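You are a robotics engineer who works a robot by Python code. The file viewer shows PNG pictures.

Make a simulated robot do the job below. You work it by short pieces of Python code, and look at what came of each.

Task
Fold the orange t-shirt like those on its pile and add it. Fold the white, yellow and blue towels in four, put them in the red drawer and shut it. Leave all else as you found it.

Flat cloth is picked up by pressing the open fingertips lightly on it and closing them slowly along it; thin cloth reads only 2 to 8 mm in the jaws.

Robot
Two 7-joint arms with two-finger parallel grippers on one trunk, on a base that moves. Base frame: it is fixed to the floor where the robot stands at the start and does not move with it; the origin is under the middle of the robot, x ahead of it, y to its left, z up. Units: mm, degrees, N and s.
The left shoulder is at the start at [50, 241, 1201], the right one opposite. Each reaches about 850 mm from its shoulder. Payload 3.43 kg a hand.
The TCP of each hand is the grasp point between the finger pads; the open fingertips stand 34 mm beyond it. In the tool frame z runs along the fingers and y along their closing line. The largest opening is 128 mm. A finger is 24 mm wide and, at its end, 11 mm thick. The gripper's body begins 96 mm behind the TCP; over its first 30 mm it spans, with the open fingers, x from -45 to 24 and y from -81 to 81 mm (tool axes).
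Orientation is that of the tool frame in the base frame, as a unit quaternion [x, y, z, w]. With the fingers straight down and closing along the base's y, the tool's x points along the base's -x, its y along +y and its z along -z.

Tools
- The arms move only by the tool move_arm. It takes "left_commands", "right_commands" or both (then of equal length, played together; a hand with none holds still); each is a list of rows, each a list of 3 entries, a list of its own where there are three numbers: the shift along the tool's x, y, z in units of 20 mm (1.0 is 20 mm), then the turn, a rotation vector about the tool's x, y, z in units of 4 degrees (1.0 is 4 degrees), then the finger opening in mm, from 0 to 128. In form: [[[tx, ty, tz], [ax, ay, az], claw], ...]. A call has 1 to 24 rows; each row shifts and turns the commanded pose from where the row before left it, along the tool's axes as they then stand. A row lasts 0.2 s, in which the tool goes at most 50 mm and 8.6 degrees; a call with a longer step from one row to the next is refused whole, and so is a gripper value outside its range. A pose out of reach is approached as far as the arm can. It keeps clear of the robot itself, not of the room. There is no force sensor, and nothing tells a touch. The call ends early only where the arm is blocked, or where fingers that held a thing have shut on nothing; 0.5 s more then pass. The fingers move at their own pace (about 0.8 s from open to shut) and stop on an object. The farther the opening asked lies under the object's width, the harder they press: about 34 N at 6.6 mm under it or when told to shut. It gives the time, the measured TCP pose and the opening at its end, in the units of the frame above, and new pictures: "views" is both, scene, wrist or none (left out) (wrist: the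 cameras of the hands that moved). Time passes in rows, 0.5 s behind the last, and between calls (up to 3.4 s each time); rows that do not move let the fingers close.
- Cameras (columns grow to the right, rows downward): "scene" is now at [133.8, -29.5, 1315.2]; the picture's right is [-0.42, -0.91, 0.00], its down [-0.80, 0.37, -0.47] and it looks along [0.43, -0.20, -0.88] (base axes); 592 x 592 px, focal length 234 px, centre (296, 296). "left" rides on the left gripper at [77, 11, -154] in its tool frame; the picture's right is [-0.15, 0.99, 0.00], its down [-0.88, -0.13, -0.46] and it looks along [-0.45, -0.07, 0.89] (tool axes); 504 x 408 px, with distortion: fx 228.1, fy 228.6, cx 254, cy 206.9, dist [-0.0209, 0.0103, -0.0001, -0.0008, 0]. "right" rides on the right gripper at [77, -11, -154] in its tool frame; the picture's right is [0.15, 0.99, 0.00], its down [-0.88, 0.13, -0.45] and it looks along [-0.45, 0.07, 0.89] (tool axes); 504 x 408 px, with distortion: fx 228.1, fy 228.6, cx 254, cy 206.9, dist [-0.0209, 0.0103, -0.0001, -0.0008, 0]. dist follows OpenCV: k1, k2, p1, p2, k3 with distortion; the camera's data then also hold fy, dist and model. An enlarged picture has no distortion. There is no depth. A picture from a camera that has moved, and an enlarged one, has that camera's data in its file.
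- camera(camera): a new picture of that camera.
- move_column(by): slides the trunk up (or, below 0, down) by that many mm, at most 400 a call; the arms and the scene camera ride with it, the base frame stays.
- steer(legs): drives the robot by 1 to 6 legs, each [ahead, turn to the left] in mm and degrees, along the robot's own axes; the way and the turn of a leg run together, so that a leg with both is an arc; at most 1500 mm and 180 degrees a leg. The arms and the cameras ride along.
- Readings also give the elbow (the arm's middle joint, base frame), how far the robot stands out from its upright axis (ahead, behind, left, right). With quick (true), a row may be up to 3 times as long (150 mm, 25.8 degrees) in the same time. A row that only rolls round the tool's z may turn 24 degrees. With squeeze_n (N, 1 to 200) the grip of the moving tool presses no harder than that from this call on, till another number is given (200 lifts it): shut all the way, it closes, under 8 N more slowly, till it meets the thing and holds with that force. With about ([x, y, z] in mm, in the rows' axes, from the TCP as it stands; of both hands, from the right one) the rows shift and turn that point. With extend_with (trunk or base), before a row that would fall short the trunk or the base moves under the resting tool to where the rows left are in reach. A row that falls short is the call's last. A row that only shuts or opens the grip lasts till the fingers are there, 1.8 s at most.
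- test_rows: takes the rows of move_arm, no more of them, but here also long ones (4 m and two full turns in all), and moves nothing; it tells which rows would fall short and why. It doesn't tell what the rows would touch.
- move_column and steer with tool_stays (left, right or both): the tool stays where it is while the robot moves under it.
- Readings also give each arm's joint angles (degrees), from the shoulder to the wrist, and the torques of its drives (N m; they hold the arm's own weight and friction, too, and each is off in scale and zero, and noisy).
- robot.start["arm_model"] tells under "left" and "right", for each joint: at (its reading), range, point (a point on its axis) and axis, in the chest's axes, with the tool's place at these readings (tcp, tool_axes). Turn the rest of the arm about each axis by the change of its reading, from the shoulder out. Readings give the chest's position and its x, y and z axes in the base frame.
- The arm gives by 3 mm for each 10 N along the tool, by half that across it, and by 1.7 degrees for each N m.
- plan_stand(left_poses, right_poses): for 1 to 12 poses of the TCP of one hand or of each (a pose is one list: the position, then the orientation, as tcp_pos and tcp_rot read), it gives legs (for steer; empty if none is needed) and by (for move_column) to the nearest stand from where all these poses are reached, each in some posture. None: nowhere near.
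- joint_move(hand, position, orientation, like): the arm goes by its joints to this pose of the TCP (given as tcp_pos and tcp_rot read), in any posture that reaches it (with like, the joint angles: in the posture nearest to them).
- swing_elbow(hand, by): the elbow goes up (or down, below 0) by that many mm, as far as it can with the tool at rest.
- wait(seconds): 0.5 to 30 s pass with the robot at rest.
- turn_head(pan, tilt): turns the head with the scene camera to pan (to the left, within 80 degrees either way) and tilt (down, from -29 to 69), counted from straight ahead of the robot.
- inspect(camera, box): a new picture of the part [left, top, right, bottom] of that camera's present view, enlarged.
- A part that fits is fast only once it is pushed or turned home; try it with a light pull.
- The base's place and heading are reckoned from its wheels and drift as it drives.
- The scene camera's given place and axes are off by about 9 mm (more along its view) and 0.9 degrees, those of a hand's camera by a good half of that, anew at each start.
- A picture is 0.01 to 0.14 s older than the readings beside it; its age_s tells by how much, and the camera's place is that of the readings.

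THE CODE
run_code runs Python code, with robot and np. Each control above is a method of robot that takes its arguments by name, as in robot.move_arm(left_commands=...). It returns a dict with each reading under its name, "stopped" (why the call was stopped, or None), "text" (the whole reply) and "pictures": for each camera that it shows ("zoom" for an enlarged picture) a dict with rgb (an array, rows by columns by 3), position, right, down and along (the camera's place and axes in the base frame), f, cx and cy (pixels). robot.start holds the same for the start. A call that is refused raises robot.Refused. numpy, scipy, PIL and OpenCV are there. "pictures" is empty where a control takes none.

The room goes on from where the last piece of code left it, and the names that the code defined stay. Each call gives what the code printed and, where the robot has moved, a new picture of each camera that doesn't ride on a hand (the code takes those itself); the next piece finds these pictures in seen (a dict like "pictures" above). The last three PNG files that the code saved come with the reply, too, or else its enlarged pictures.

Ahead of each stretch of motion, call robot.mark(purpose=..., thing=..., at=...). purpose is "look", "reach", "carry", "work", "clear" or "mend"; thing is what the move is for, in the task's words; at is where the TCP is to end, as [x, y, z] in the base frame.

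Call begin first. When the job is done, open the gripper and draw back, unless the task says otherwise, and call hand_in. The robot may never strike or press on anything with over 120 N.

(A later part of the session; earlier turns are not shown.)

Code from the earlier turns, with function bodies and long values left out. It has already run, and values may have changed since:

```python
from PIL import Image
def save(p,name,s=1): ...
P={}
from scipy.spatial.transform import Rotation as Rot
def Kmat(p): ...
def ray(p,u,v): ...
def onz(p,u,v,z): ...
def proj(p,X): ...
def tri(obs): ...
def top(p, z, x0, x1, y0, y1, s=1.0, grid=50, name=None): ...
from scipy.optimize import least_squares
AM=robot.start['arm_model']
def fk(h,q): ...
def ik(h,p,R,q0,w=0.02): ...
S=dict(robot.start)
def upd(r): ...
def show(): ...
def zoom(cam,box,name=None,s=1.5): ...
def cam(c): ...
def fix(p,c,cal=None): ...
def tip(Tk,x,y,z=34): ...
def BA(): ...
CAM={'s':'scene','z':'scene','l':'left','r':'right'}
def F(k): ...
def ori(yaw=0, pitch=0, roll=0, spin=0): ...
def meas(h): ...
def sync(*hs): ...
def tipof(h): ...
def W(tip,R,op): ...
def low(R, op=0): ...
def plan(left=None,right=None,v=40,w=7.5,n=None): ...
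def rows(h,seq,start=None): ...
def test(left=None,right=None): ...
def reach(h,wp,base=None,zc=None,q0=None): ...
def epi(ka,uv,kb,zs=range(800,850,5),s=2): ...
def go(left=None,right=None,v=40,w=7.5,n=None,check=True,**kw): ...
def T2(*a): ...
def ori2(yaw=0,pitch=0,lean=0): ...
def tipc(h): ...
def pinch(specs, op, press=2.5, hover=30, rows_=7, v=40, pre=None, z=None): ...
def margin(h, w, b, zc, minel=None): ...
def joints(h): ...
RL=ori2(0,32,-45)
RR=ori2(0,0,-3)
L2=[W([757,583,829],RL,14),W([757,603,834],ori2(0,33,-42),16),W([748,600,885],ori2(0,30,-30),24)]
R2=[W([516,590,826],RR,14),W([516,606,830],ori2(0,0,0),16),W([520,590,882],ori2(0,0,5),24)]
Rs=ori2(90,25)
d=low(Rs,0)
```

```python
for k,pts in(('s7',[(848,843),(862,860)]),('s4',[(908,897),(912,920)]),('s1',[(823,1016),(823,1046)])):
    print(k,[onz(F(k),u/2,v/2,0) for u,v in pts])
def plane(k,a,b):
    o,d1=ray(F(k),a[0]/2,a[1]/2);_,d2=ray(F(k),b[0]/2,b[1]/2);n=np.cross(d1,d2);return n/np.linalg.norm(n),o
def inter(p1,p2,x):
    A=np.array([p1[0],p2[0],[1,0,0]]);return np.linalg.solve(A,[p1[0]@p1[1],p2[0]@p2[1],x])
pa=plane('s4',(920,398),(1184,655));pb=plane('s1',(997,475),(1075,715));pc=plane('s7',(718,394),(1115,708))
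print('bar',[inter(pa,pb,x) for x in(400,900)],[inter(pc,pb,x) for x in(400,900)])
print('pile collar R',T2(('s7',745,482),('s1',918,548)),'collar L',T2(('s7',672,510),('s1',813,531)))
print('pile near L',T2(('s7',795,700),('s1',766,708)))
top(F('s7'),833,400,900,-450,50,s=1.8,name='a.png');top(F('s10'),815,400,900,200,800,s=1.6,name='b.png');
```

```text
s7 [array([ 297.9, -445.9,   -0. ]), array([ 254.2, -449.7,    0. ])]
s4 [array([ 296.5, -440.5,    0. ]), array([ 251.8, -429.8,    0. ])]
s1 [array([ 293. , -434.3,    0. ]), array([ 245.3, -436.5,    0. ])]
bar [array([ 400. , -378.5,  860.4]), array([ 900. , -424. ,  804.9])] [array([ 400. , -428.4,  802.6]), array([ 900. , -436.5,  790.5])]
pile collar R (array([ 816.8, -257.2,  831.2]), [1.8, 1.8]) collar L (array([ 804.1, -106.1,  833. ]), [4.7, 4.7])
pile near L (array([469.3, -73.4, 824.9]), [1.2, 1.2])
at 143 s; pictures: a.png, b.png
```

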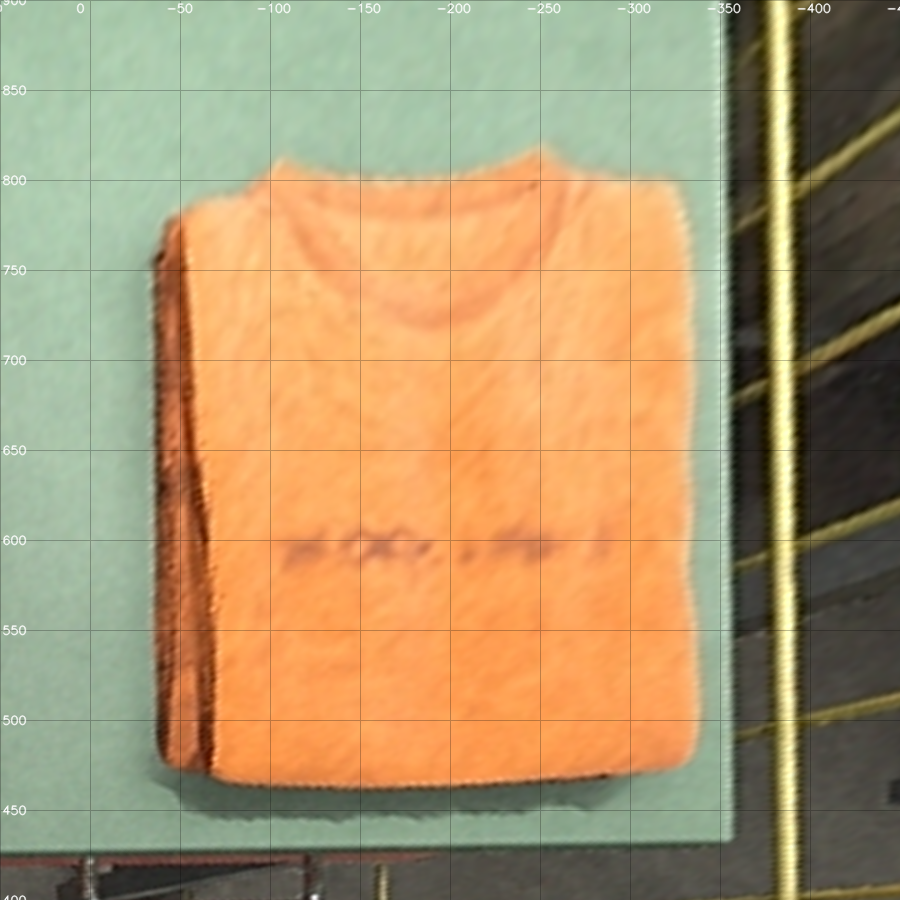

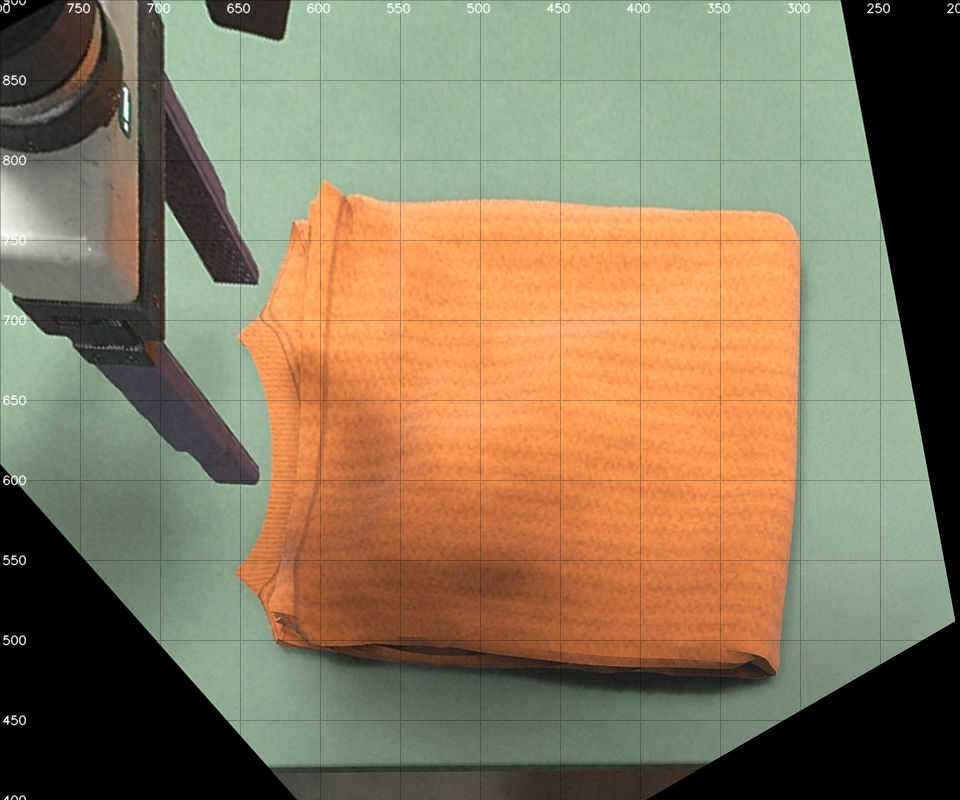

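```python
robot.mark(purpose='reach',thing='folded orange t-shirt (its fold edge)',at=[515,333,835])
def rel(xy,b0,b1):  # world point at stand b1 -> world point at stand b0, same place relative to the robot
    v=Rot.from_euler('z',b0[2]-b1[2],degrees=True).apply([xy[0]-b1[0],xy[1]-b1[1],0]);return [b0[0]+v[0],b0[1]+v[1]]
b0=S['robot x, y, heading'];b1=[130,150,10]
go([W(rel((742,322),b0,b1)+[950],ori2(20,15,0),52)],[W(rel((517,332),b0,b1)+[935],ori2(20,0,8),52)],w=8.3)
def route(b1,back=True):
    b=S['robot x, y, heading'];dx,dy=b1[0]-b[0],b1[1]-b[1];d=np.hypot(dx,dy);a=np.degrees(np.arctan2(dy,dx))
    if back: a=np.degrees(np.arctan2(-dy,-dx));d=-d
    wr=lambda x:(x+180)%360-180
    return [[0,float(wr(a-b[2]))],[float(d),0],[0,float(wr(b1[2]-a))]]
lg=route(b1);print(lg)
r=upd(robot.steer(legs=lg));sync();show()
P['s11']=zoom('scene',[100,200,560,480],'a.png',2);top(F('s11'),815,400,900,-400,700,s=1.2,name='b.png');
Image.fromarray(np.hstack([cam('left')['rgb'],cam('right')['rgb']])).resize((1512,612),Image.LANCZOS).save('c.png')
```

```text
left tip [724.9 685.4 950.3] err [-0.3 -0.   0.3] ang 0.2 open 50.4 elb [373.0, 733.0, 1153.0] q [78.8, 10.4, -67.4, 62.3, 61.2, -90.5, 36.9]
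right tip [510.5 618.1 935.2] err [ 0.5 -1.1  0.2] ang 0.2 open 51.8 elb [608.0, 308.0, 1293.0] q [107.8, -2.9, -110.7, 85.0, 110.4, -63.1, 91.2]
[[0, 35.60096383737698], [-184.0365452838104, 0], [0, -55.300963837377]]
t 151.1 base [127.9, 145.9, 10.0] chest [126.3, 150.1, 1204.9] out [650.0, 280.0, 350.0, 300.0]
left [733.1, 322.0, 982.8] [-0.003, 0.991, 0.0, 0.131] 50.4 q [78.7, 10.3, -67.2, 62.1, 61.1, -90.5, 36.7] elb [427.0, 486.0, 1152.0]
right [516.4, 326.7, 968.7] [-0.002, 0.998, 0.071, 0.0] 51.8 q [107.6, -2.9, -110.5, 84.9, 110.3, -63.2, 91.0] elb [503.0, 6.0, 1290.9]
at 151 s; pictures: scene, a.png, b.png, c.png
```

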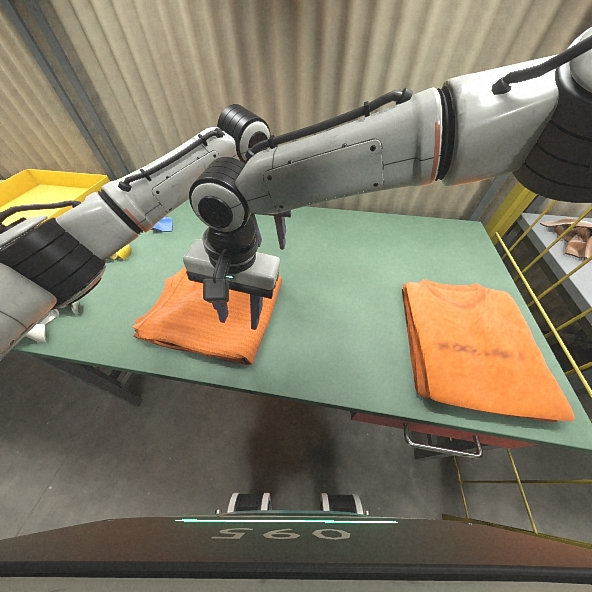

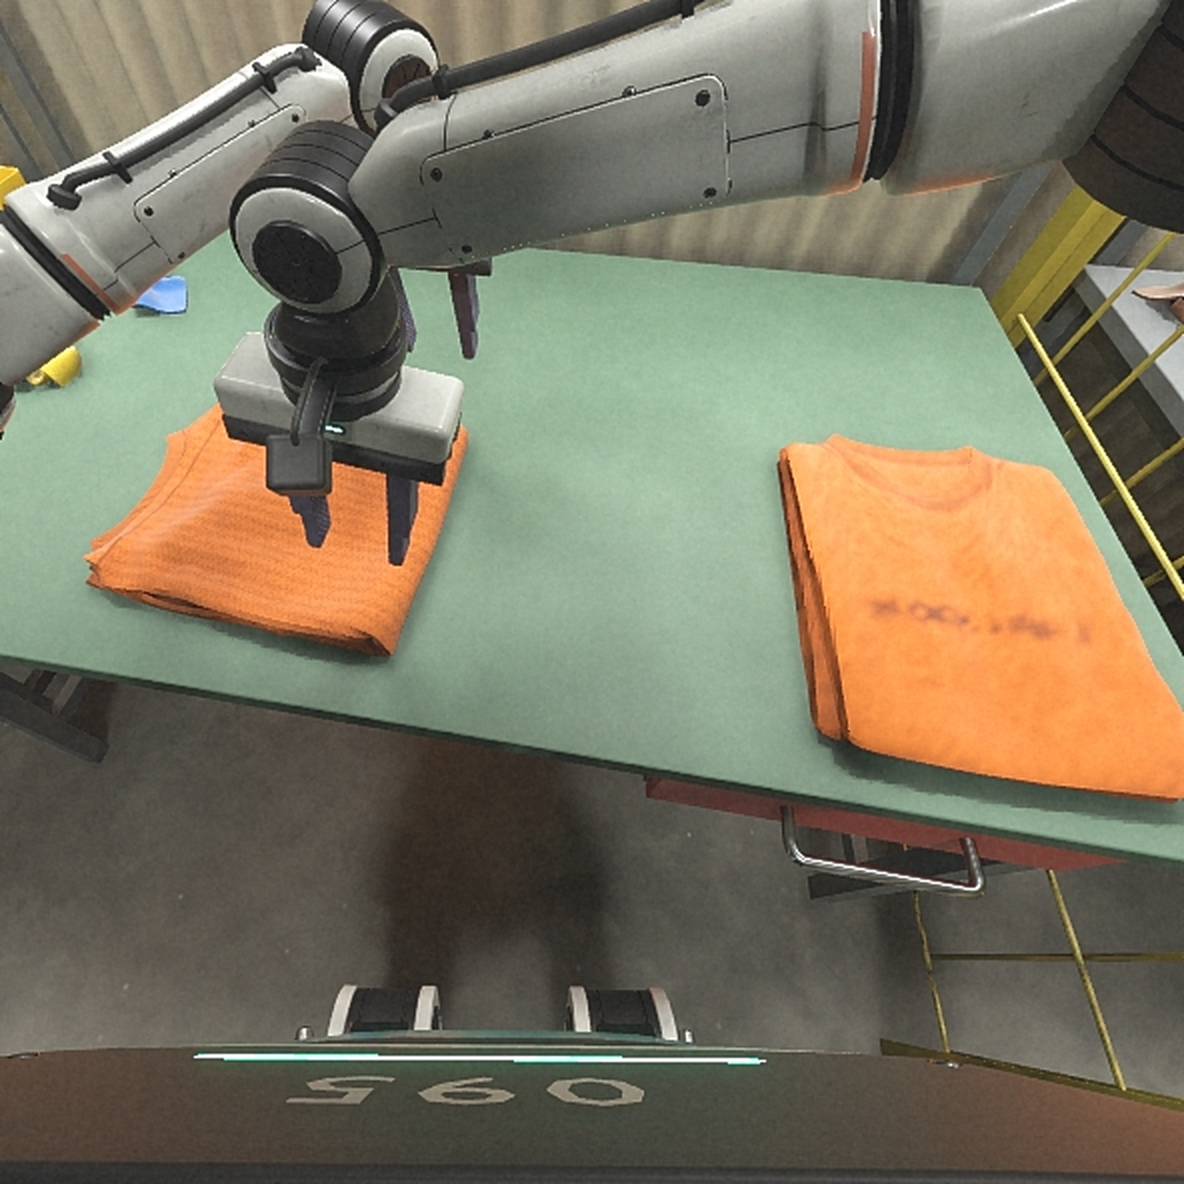

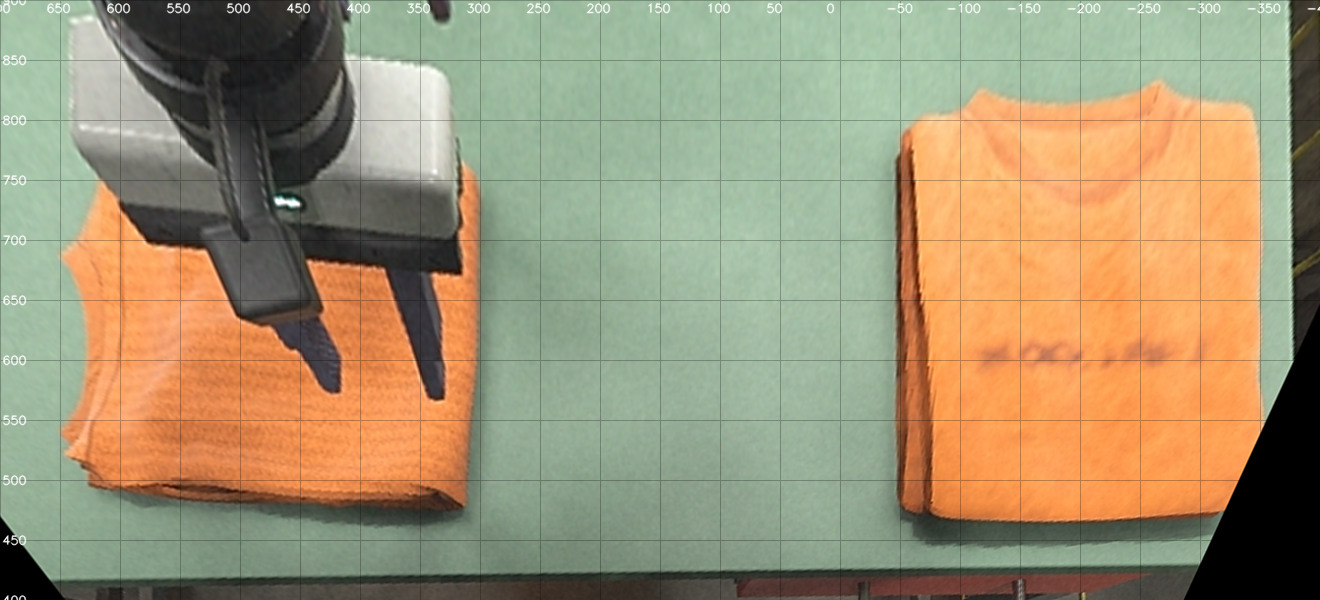

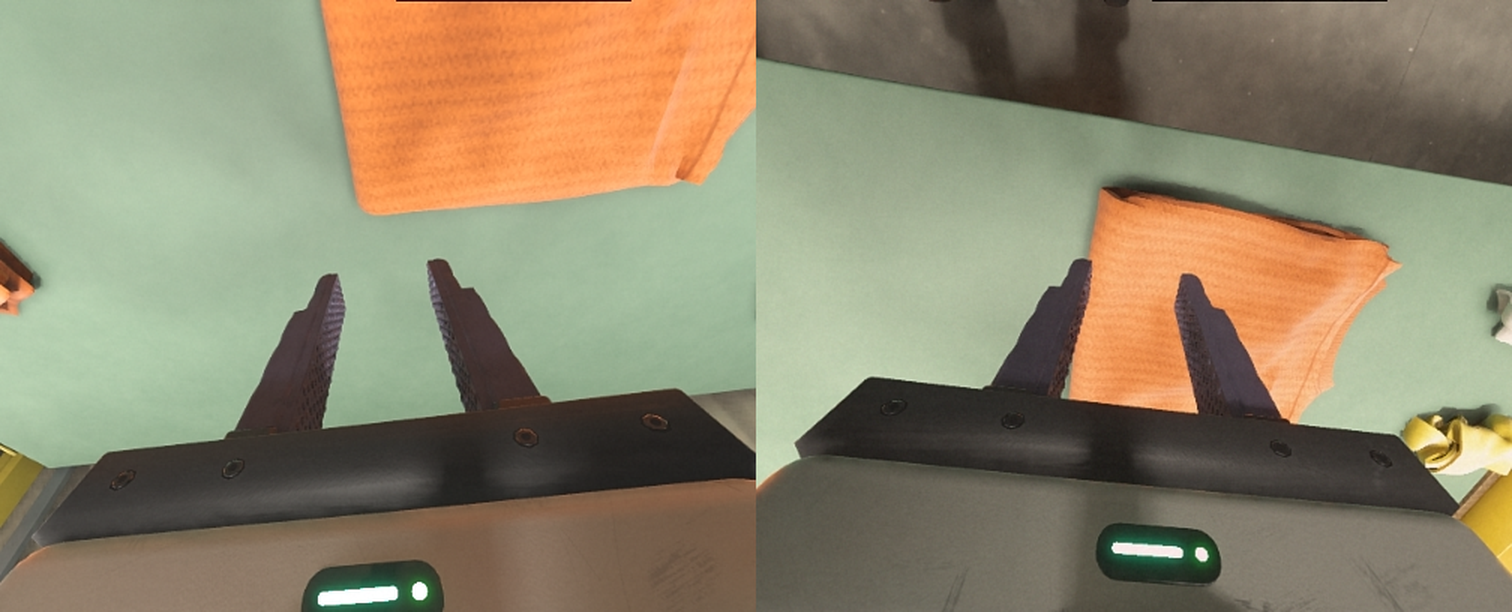

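```python
RL=ori2(-2,12,9);RR=ori2(-2,0,9);op=54
zl=799.5+low(RL,op);zr=799.5+low(RR,op)
go([W([738,319,860],RL,op),W([738,319,zl+6],RL,op),W([738,319,zl-1.5],RL,op)],[W([510,327,858],RR,op),W([510,327,zr+6],RR,op),W([510,327,zr-1.5],RR,op)],v=[35,15,4])
print(zl,zr)
zoom('left',[150,110,360,280],'a.png',2);zoom('right',[150,110,360,280],'b.png',2);
```

```text
left tip [738.1 318.3 808.2] err [-0.1 -0.4  1.7] ang 0.5 open 53.3 elb [423.0, 434.0, 1099.0] q [69.1, 1.2, -75.4, 47.3, 51.3, -80.2, 33.1]
right tip [509.9 326.8 806. ] err [-0.1 -0.2  2.1] ang 0.2 open 54.7 elb [510.0, 23.0, 1221.0] q [94.8, -6.1, -121.0, 82.7, 98.5, -50.7, 97.5]
807.9087331062582 805.4445096715287
at 153 s; pictures: scene, a.png, b.png
```

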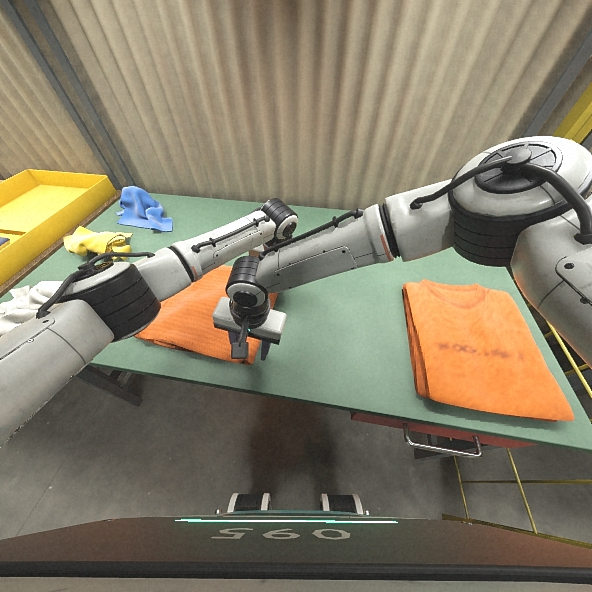

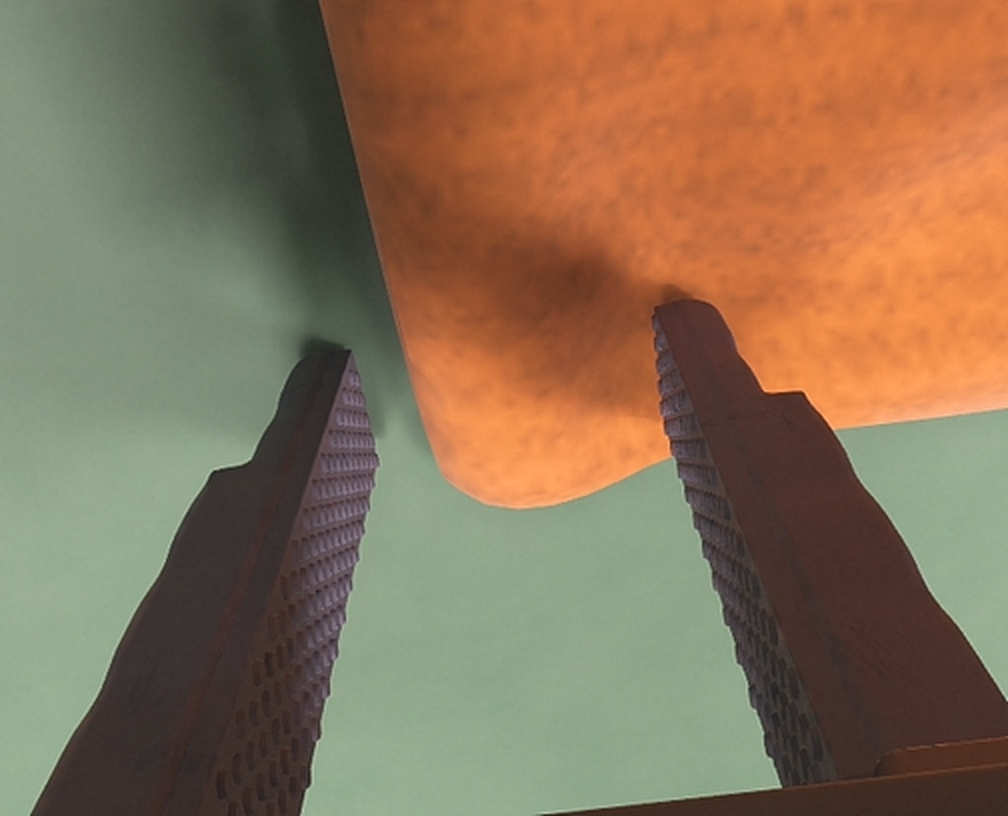

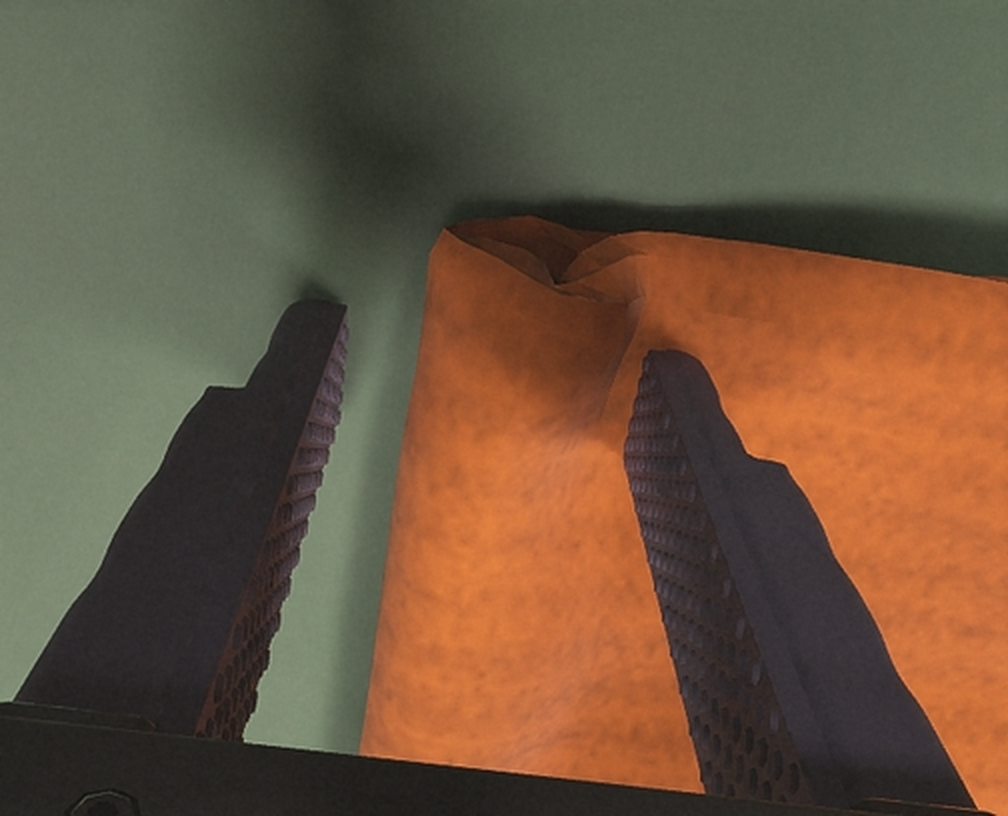

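```python
RL2=ori2(-2,12,17);RR2=ori2(-2,0,17)
go([W([738.7,341,zl+.5],RL2,0),W([738.7,341,zl+.5],RL2,0)],[W([510.7,349,zr+.5],RR2,0),W([510.7,349,zr+.5],RR2,0)],n=[9,1])
zoom('left',[150,110,360,280],'a.png',2);zoom('right',[150,110,360,280],'b.png',2);
```

```text
left tip [737.7 339.3 810. ] err [-1.  -1.6  1.6] ang 0.2 open 8.3 elb [426.0, 421.0, 1104.0] q [69.9, -1.1, -79.0, 44.8, 47.2, -82.9, 33.7]
right tip [511.3 347.9 808.4] err [ 0.5 -1.2  2.4] ang 0.3 open 8.6 elb [515.0, 10.0, 1219.0] q [94.2, -3.4, -121.4, 85.7, 93.9, -41.9, 100.2]
at 155 s; pictures: scene, a.png, b.png
```

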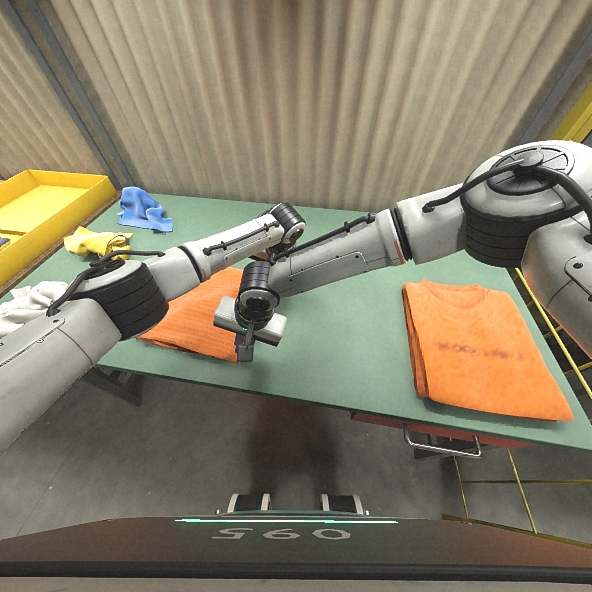

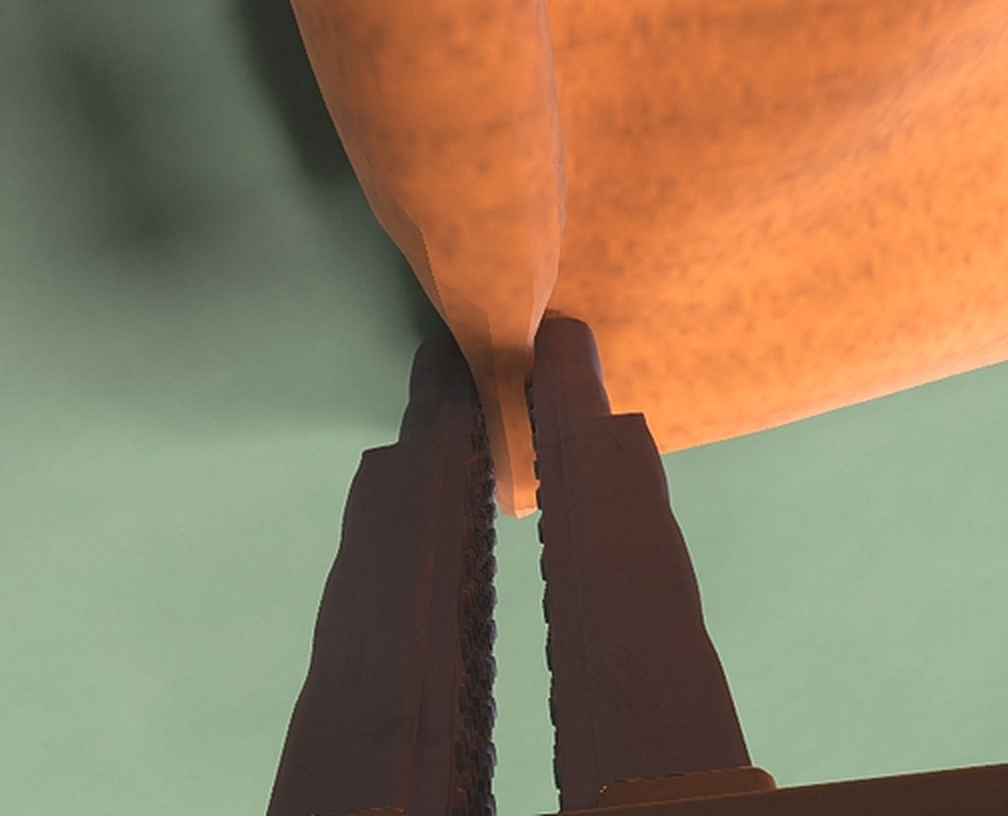

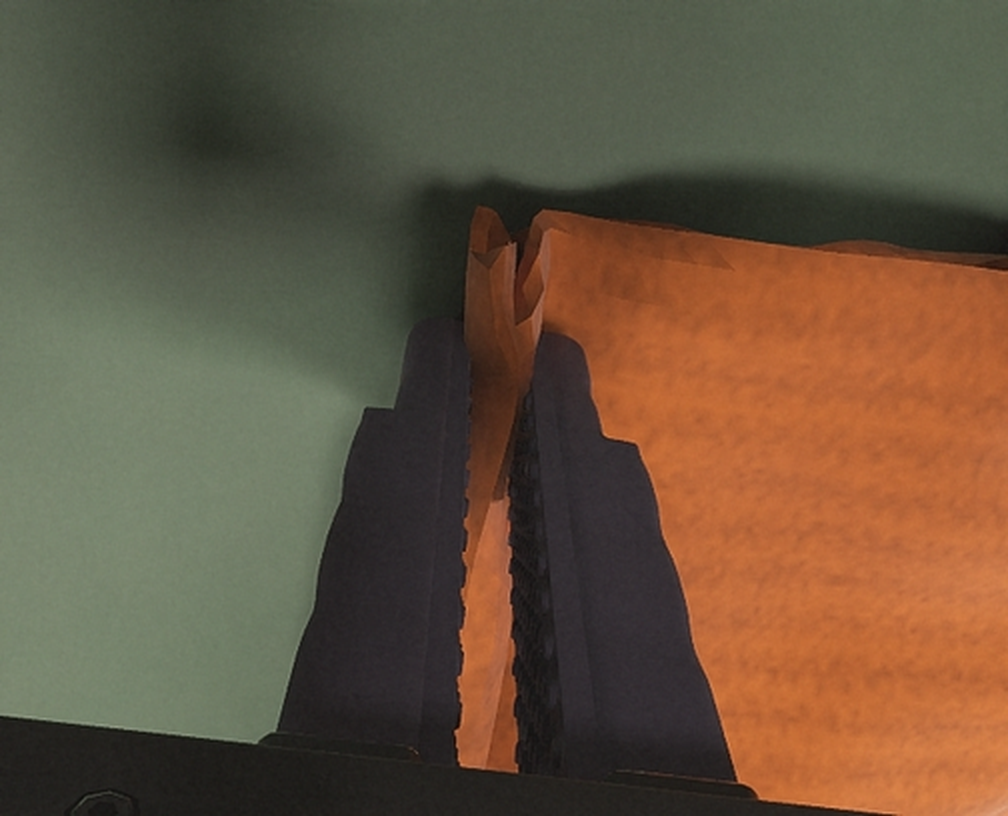

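```python
def pair(c,z,psi,lean,half=114,pl=12,pr=0,op=0,dzl=1.5):
    u=np.array([np.cos(np.radians(psi)),np.sin(np.radians(psi))]);c=np.array(c,float)
    return W([*(c+u*half),z+dzl],ori2(psi,pl,lean),op),W([*(c-u*half),z],ori2(psi,pr,lean),op)
def pairs(*ws): return [w[0] for w in ws],[w[1] for w in ws]
robot.mark(purpose='carry',thing='folded orange t-shirt to its pile',at=[460,-197,875])
L,Rr=pairs(pair((625,350),850,-2,14),pair((620,350),960,5,5),pair((620,320),1060,28,-12),pair((630,270),1140,62,-35),pair((640,240),1190,98,-52))
test(L,Rr)
reach('left',L);reach('right',Rr)
```

```text
every row is in reach
left [731.6 338.2 883.8] err 0.0 q [ 73.   4. -76.  53.  50. -87.  33.] elb [ 428.1  447.  1118.8]
left [726.8 356.4 994.6] err 0.0 q [ 80.  11. -66.  60.  59. -97.  37.] elb [ 428.4  484.7 1161.5]
left [ 711.2  376.3 1094. ] err 0.0 q [  83.   19.  -54.   70.   65. -103.   61.] elb [ 413.6  527.8 1181.2]
left [ 663.4  373.4 1168.7] err 0.0 q [  75.   26.  -40.  102.   55. -106.  108.] elb [ 388.9  562.2 1149.4]
left [ 599.2  342.2 1212. ] err 0.0 q [ 101.   25.  -72.  118.   55. -115.  170.] elb [ 392.4  555.  1269.2]
right [510.8 345.8 883. ] err 0.0 q [  98.   -6. -117.   84.  100.  -50.   98.] elb [ 511.2   17.2 1241. ]
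right [506.7 337.1 993.9] err 0.0 q [ 108.   -7. -107.   80.  112.  -71.   86.] elb [ 496.6   24.  1296.6]
right [ 516.   272.7 1093.3] err 0.0 q [ 119.   -6. -102.   78.  116.  -93.   62.] elb [ 474.4   17.4 1352.6]
right [ 559.3  178.5 1167.9] err 0.0 q [ 132.    6. -102.  100.  102.  -98.   34.] elb [ 451.4  -54.2 1411. ]
right [ 629.3  123.4 1210.9] err 0.0 q [ 136.   33. -106.  123.   75.  -78.    4.] elb [ 434.9 -200.2 1397. ]
at 155 s; pictures: scene
```

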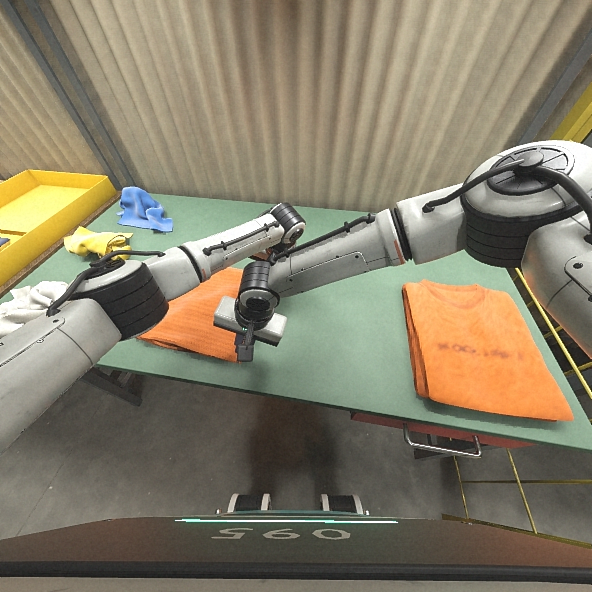

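```python
def ik_sw(h,p,R,phi):
    # analytic-ish IK in chest frame; phi: elbow swivel, 0 = down, 90 = outward
    sg=1 if h=='left' else -1
    Sh=np.array([50,241.2*sg,0]);Wr=p-R[:,2]*236;d=Wr-Sh;D=np.linalg.norm(d)
    a=np.hypot(310,20);b=np.hypot(300,20)
    if D>a+b-1: return None
    u=d/D;x=(a*a-b*b+D*D)/(2*D);r=np.sqrt(max(a*a-x*x,0))
    dn=np.array([0,0,-1.])+u*u[2];dn/=np.linalg.norm(dn);ou=np.cross(u,dn)*sg
    if sg*np.cross(u,ou)[2]<0: ou=-ou
    n=np.cos(np.radians(phi))*dn+np.sin(np.radians(phi))*ou
    E=Sh+u*x+n*r
    e=(E-Sh)/a;q0=np.array([np.degrees(np.arctan2(e[0],-e[2])),np.degrees(np.arcsin(e[1]*sg)),-phi*.9,np.degrees(np.pi-np.arccos(np.clip((a*a+b*b-D*D)/(2*a*b),-1,1)))+7,0,0,0])
    def r1(q):
        pts=fk(h,np.r_[q,0,0,0])[2];return np.r_[pts[3]-E,pts[5]-Wr]
    s=least_squares(r1,q0[:4]);q4=s.x
    _,R4,_=fk(h,np.r_[q4,0,0,0]);best=None
    M=R4.T@R
    for q5,q7 in((60,0),(-60,0),(60,150),(130,-100)):
        s=least_squares(lambda w:(fk(h,np.r_[q4,w])[1]-R).ravel(),[q5,-70,q7])
        if s.cost<1e-5:
            w=(s.x+180)%360-180
            if w[1]>0: w=np.array([w[0]+180,-w[1],w[2]+180]);w=(w+180)%360-180
            best=w;break
    return None if best is None else (np.r_[q4,best],E)
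def swivels(h,w,b,zc=1205,phis=range(0,131,15)):
    Rb=Rot.from_euler('z',b[2],degrees=True);o=np.array([b[0],b[1],zc]);p=Rb.inv().apply(w[0]-o);R=(Rb.inv()*w[1]).as_matrix()
    for ph in phis:
        s=ik_sw(h,p,R,ph)
        if s is None: print('  out of reach');return
        rg=np.array(AM[h]['range']);m=np.minimum(s[0]-rg[:,0],rg[:,1]-s[0])
        print('  ',ph,np.round(s[0]).astype(int),'margin %d (j%d)'%(m.min(),m.argmin()+1),'elb',np.round(Rb.apply(s[1])+o))
for b in([128,146,-25],[0,180,-15]):
  for nm,w in(('far',pair((800,-197),1150,90,-60,pl=5)),('near',pair((490,-197),855,90,-35,pl=5))):
    print(b,nm,'L');swivels('left',w[0],b,phis=range(15,106,30));print(' R');swivels('right',w[1],b,phis=range(15,106,30))
```

```text
[128, 146, -25] far L
   15 [ 67 -22 -25  62 -37 -97 135] margin 0 (j2) elb [ 466.  117. 1112.]
   45 [  77  -10  -48   62   -9 -103  150] margin 12 (j6) elb [ 516.  156. 1148.]
   75 [  90   -3  -73   62   20 -101  166] margin 5 (j7) elb [ 541.  183. 1210.]
   105 [105  -1 -98  62  47 -93 179] margin -7 (j7) elb [ 535.  192. 1282.]
 R
   15 [  69    6  -14   61   32  -69 -102] margin 29 (j2) elb [ 327. -245. 1115.]
   45 [ 76  19 -41  61  52 -59 -89] margin 42 (j2) elb [ 298. -299. 1150.]
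   75 [ 90  27 -73  61  73 -45 -80] margin 50 (j2) elb [ 275. -328. 1211.]
   105 [ 107   28 -107   61   97  -30  -78] margin 40 (j3) elb [ 266. -324. 1281.]
[128, 146, -25] near L
   15 [  28  -21  -60   87  -24 -119  166] margin -3 (j6) elb [349. 170. 959.]
   45 [  47  -13  -77   87   10 -121 -170] margin -6 (j6) elb [ 438.  168. 1007.]
   75 [  68  -12  -95   87   41 -112 -149] margin 2 (j6) elb [ 491.  151. 1091.]
   105 [  88  -17 -112   87   66  -95 -136] margin 6 (j2) elb [ 494.  124. 1188.]
 R
   15 [  11   16    6  114   31  -93 -109] margin 21 (j6) elb [ 105. -203.  916.]
   45 [ 12  40 -12 114  45 -77 -89] margin 29 (j4) elb [  52. -302.  976.]
   75 [ 31  62 -44 114  54 -58 -71] margin 29 (j4) elb [  42. -376. 1078.]
   105 [  90   67 -116  114   56  -37  -51] margin 29 (j4) elb [  76. -404. 1197.]
[0, 180, -15] far L
  out of reach
 R
  out of reach
[0, 180, -15] near L
   15 [ 44 -33 -48  50 -20 -95 159] margin -10 (j2) elb [ 242.  176. 1034.]
   45 [ 56 -27 -69  50   8 -96 172] margin -3 (j2) elb [ 290.  190. 1063.]
   75 [  70  -24  -90   50   36  -91 -176] margin -4 (j7) elb [ 321.  192. 1112.]
   105 [  84  -27 -112   50   63  -81 -168] margin -3 (j2) elb [ 327.  180. 1168.]
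 R
   15 [  23   20    8   94   29  -87 -109] margin 28 (j6) elb [  87. -203.  945.]
   45 [ 24  41 -13  94  46 -73 -92] margin 42 (j6) elb [  46. -289.  997.]
   75 [ 42  60 -48  94  60 -55 -77] margin 50 (j4) elb [  37. -349. 1087.]
   105 [  87   64 -110   94   71  -35  -64] margin 37 (j3) elb [  63. -367. 1190.]
at 155 s; pictures: none, as the robot has not moved
```

```python
robot.mark(purpose='mend',thing='folded orange t-shirt: left grip turned half round',at=[731,331,843])
RLn=ori2(-182,-12,-10)
go([W([738.7,340,813],RL2,30),W([738,338,868],ori2(-2,0,0),40)],None,n=[2,1],v=25)
go([W([738,336,868],ori2(-92,0,0),46),W([738,330,868],ori2(-182,0,0),50)],None,w=23.9)
go([W([738,328,850],RLn,52)],None)
zoom('left',[150,110,360,280],'a.png',2);P['l11']=zoom('left',[150,110,360,280])
top(F('l11'),815,650,800,250,400,s=5,grid=10,name='b.png');
```

```text
left tip [737.6 338.7 868.2] err [-0.3  0.6  0.2] ang 0.3 open 40.0 elb [441.0, 375.0, 1167.0] q [80.9, -10.4, -65.3, 11.1, 62.4, -86.2, 8.6]
left tip [737.7 330.2 867.5] err [-0.3  0.1 -0.5] ang 0.1 open 49.0 elb [441.0, 363.0, 1170.0] q [82.1, -12.6, -69.1, 7.6, 66.6, -85.3, -172.3]
left tip [737.7 327.6 849.9] err [-0.3 -0.4 -0.2] ang 0.1 open 51.8 elb [426.0, 445.0, 1111.0] q [71.2, 3.1, -71.6, 52.2, 49.8, -86.8, -147.0]
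at 161 s; pictures: scene, a.png, b.png
```

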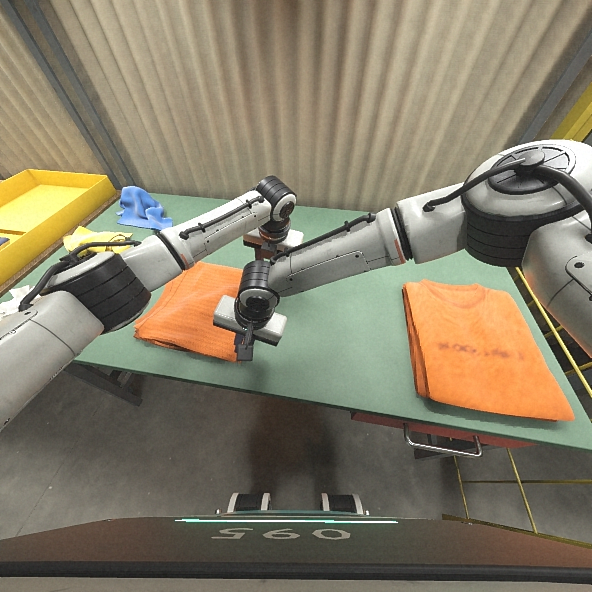

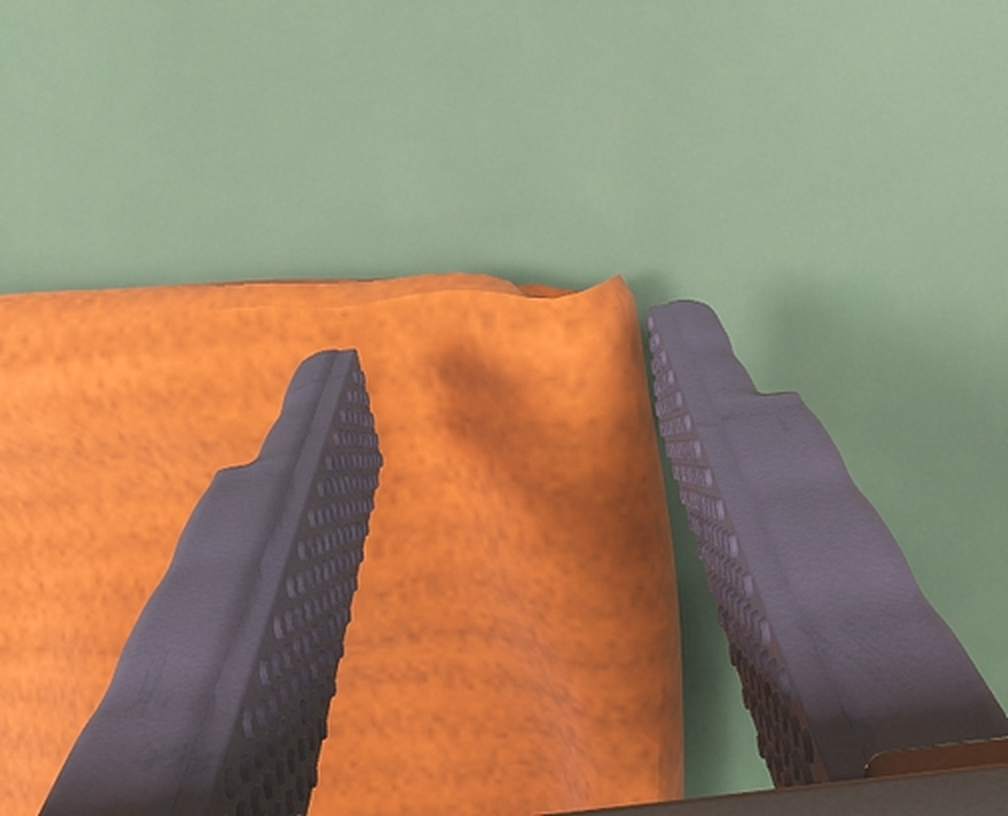

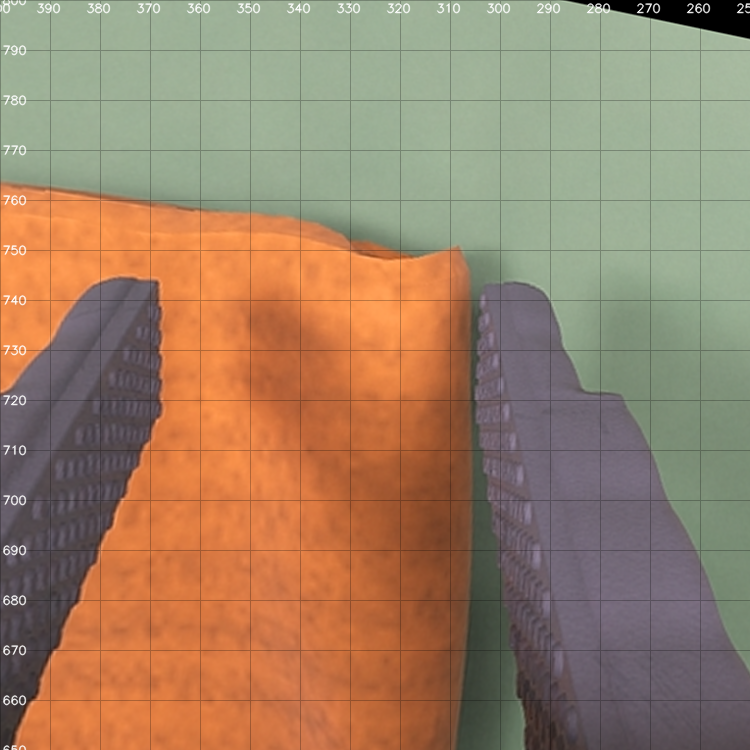

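```python
RLa=ori2(-182,-12,-9);RLb=ori2(-182,-12,-17)
go([W([735,322,zl+8],RLa,52),W([735,322,zl-1.5],RLa,52),W([735.7,343,zl+.5],RLb,0),W([735.7,343,zl+.5],RLb,0)],None,v=[15,4,20,20],n=[1,1,9,1])
zoom('left',[150,110,360,280],'a.png',2)
def pair(c,z,psi,lean,half=112.5,pl=12,pr=0,op=0,dzl=1.5):
    u=np.array([np.cos(np.radians(psi)),np.sin(np.radians(psi))]);c=np.array(c,float)
    return W([*(c+u*half),z+dzl],ori2(psi-180,-pl,-lean),op),W([*(c-u*half),z],ori2(psi,pr,lean),op)
for b in([128,146,-25],[128,146,-35]):
  for nm,w in(('far',pair((800,-197),1150,90,-60,pl=5)),('near',pair((490,-197),855,90,-40,pl=0))):
    print(b,nm,'L');swivels('left',w[0],b,phis=range(15,106,30))
```

```text
left tip [735.6 341.7 809.3] err [ 0.  -1.2  0.9] ang 0.2 open 8.6 elb [424.0, 424.0, 1097.0] q [68.7, -0.6, -76.1, 45.9, 44.6, -84.2, -146.8]
[128, 146, -25] far L
   15 [ 67 -22 -25  62 -37 -96 -44] margin 0 (j2) elb [ 465.  116. 1113.]
   45 [  77  -10  -48   62   -9 -103  -30] margin 12 (j6) elb [ 515.  154. 1149.]
   75 [  90   -3  -73   62   20 -101  -14] margin 13 (j6) elb [ 540.  182. 1211.]
   105 [105  -2 -98  62  47 -93  -1] margin 21 (j2) elb [ 535.  191. 1282.]
[128, 146, -25] near L
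   15 [  24  -17  -64   92  -29 -115  -14] margin 0 (j6) elb [343. 190. 944.]
   45 [  45  -11  -80   92    3 -119   10] margin -4 (j6) elb [437. 182. 994.]
   75 [  66  -10  -98   92   34 -112   33] margin 2 (j6) elb [ 492.  159. 1082.]
   105 [  87  -16 -114   92   59  -97   49] margin 6 (j2) elb [ 496.  126. 1183.]
[128, 146, -35] far L
   15 [  62  -12  -23   77  -39 -104  -49] margin 11 (j6) elb [ 493.   99. 1081.]
   45 [  73    3  -46   77  -10 -112  -31] margin 3 (j6) elb [ 555.  146. 1125.]
   75 [  88   13  -72   77   21 -110  -11] margin 5 (j6) elb [ 587.  180. 1202.]
   105 [ 107   14 -100   77   48  -99    5] margin 15 (j6) elb [ 580.  192. 1291.]
[128, 146, -35] near L
   15 [  23  -11  -59  100  -30 -120  -12] margin -4 (j6) elb [367. 181. 931.]
   45 [  44   -2  -77  100    4 -125   15] margin -10 (j6) elb [466. 164. 985.]
   75 [  66   -1  -96  100   36 -117   40] margin -2 (j6) elb [ 524.  132. 1078.]
   105 [  88   -7 -115  100   61 -100   56] margin 15 (j6) elb [ 525.   94. 1185.]
at 164 s; pictures: scene, a.png
```

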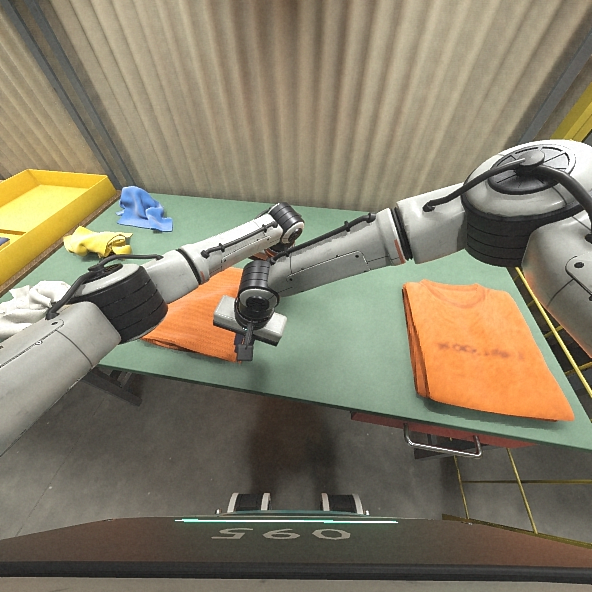

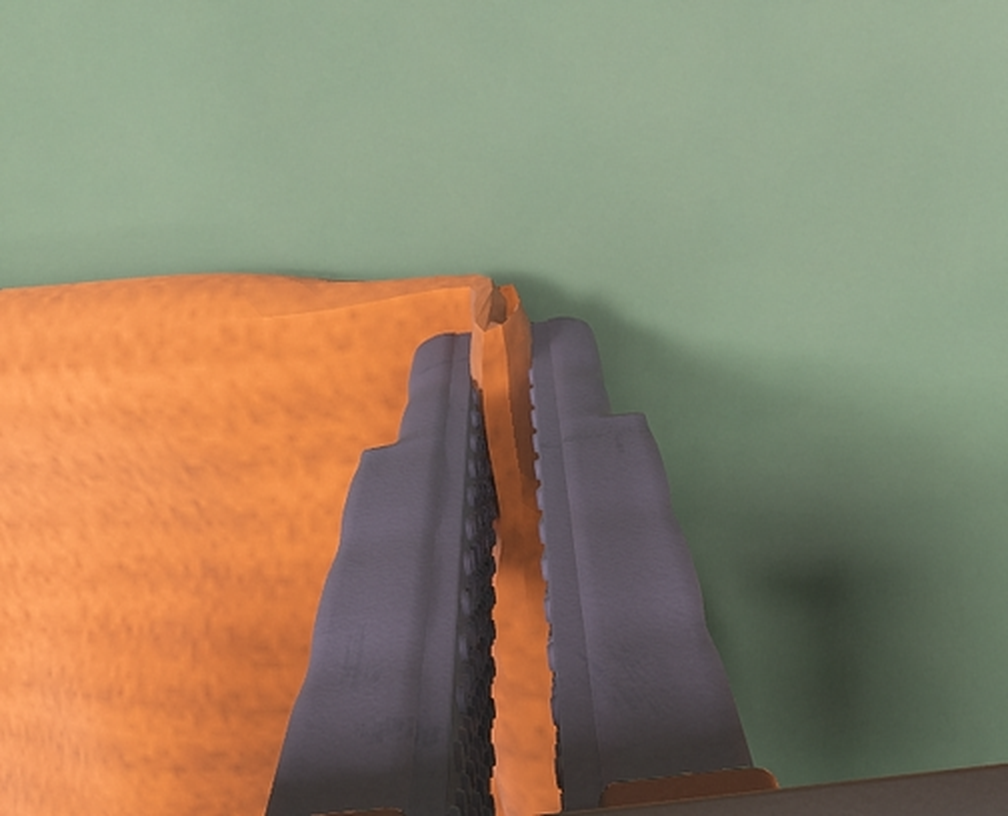

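```python
robot.mark(purpose='carry',thing='folded orange t-shirt to its pile',at=[465,-197,880])
L,Rr=pairs(pair((624,352),850,-2,14,114),pair((622,355),960,3,5,114),pair((622,325),1060,24,-10,114),pair((635,280),1140,58,-32,114,pl=9),pair((660,250),1185,98,-52,114,pl=6))
go(L,Rr,v=[12,25,28,30,30],w=6)
P['s12']=cam('scene');save(P['s12'],'a.png',2)
Image.fromarray(np.hstack([cam('left')['rgb'],cam('right')['rgb']])).resize((1512,612),Image.LANCZOS).save('c.png')
```

```text
left tip [ 644.3  362.  1186.5] err [ 0.2 -0.8  0.1] ang 0.4 open 7.9 elb [379.0, 581.0, 1249.0] q [97.5, 30.2, -68.3, 117.6, 53.4, -107.0, -15.5]
right tip [ 676.1  136.8 1184.7] err [ 0.2 -0.3 -0.3] ang 0.2 open 7.9 elb [442.0, -190.0, 1390.0] q [133.8, 31.9, -107.1, 119.4, 72.8, -76.8, 1.9]
at 172 s; pictures: scene, a.png, c.png
```

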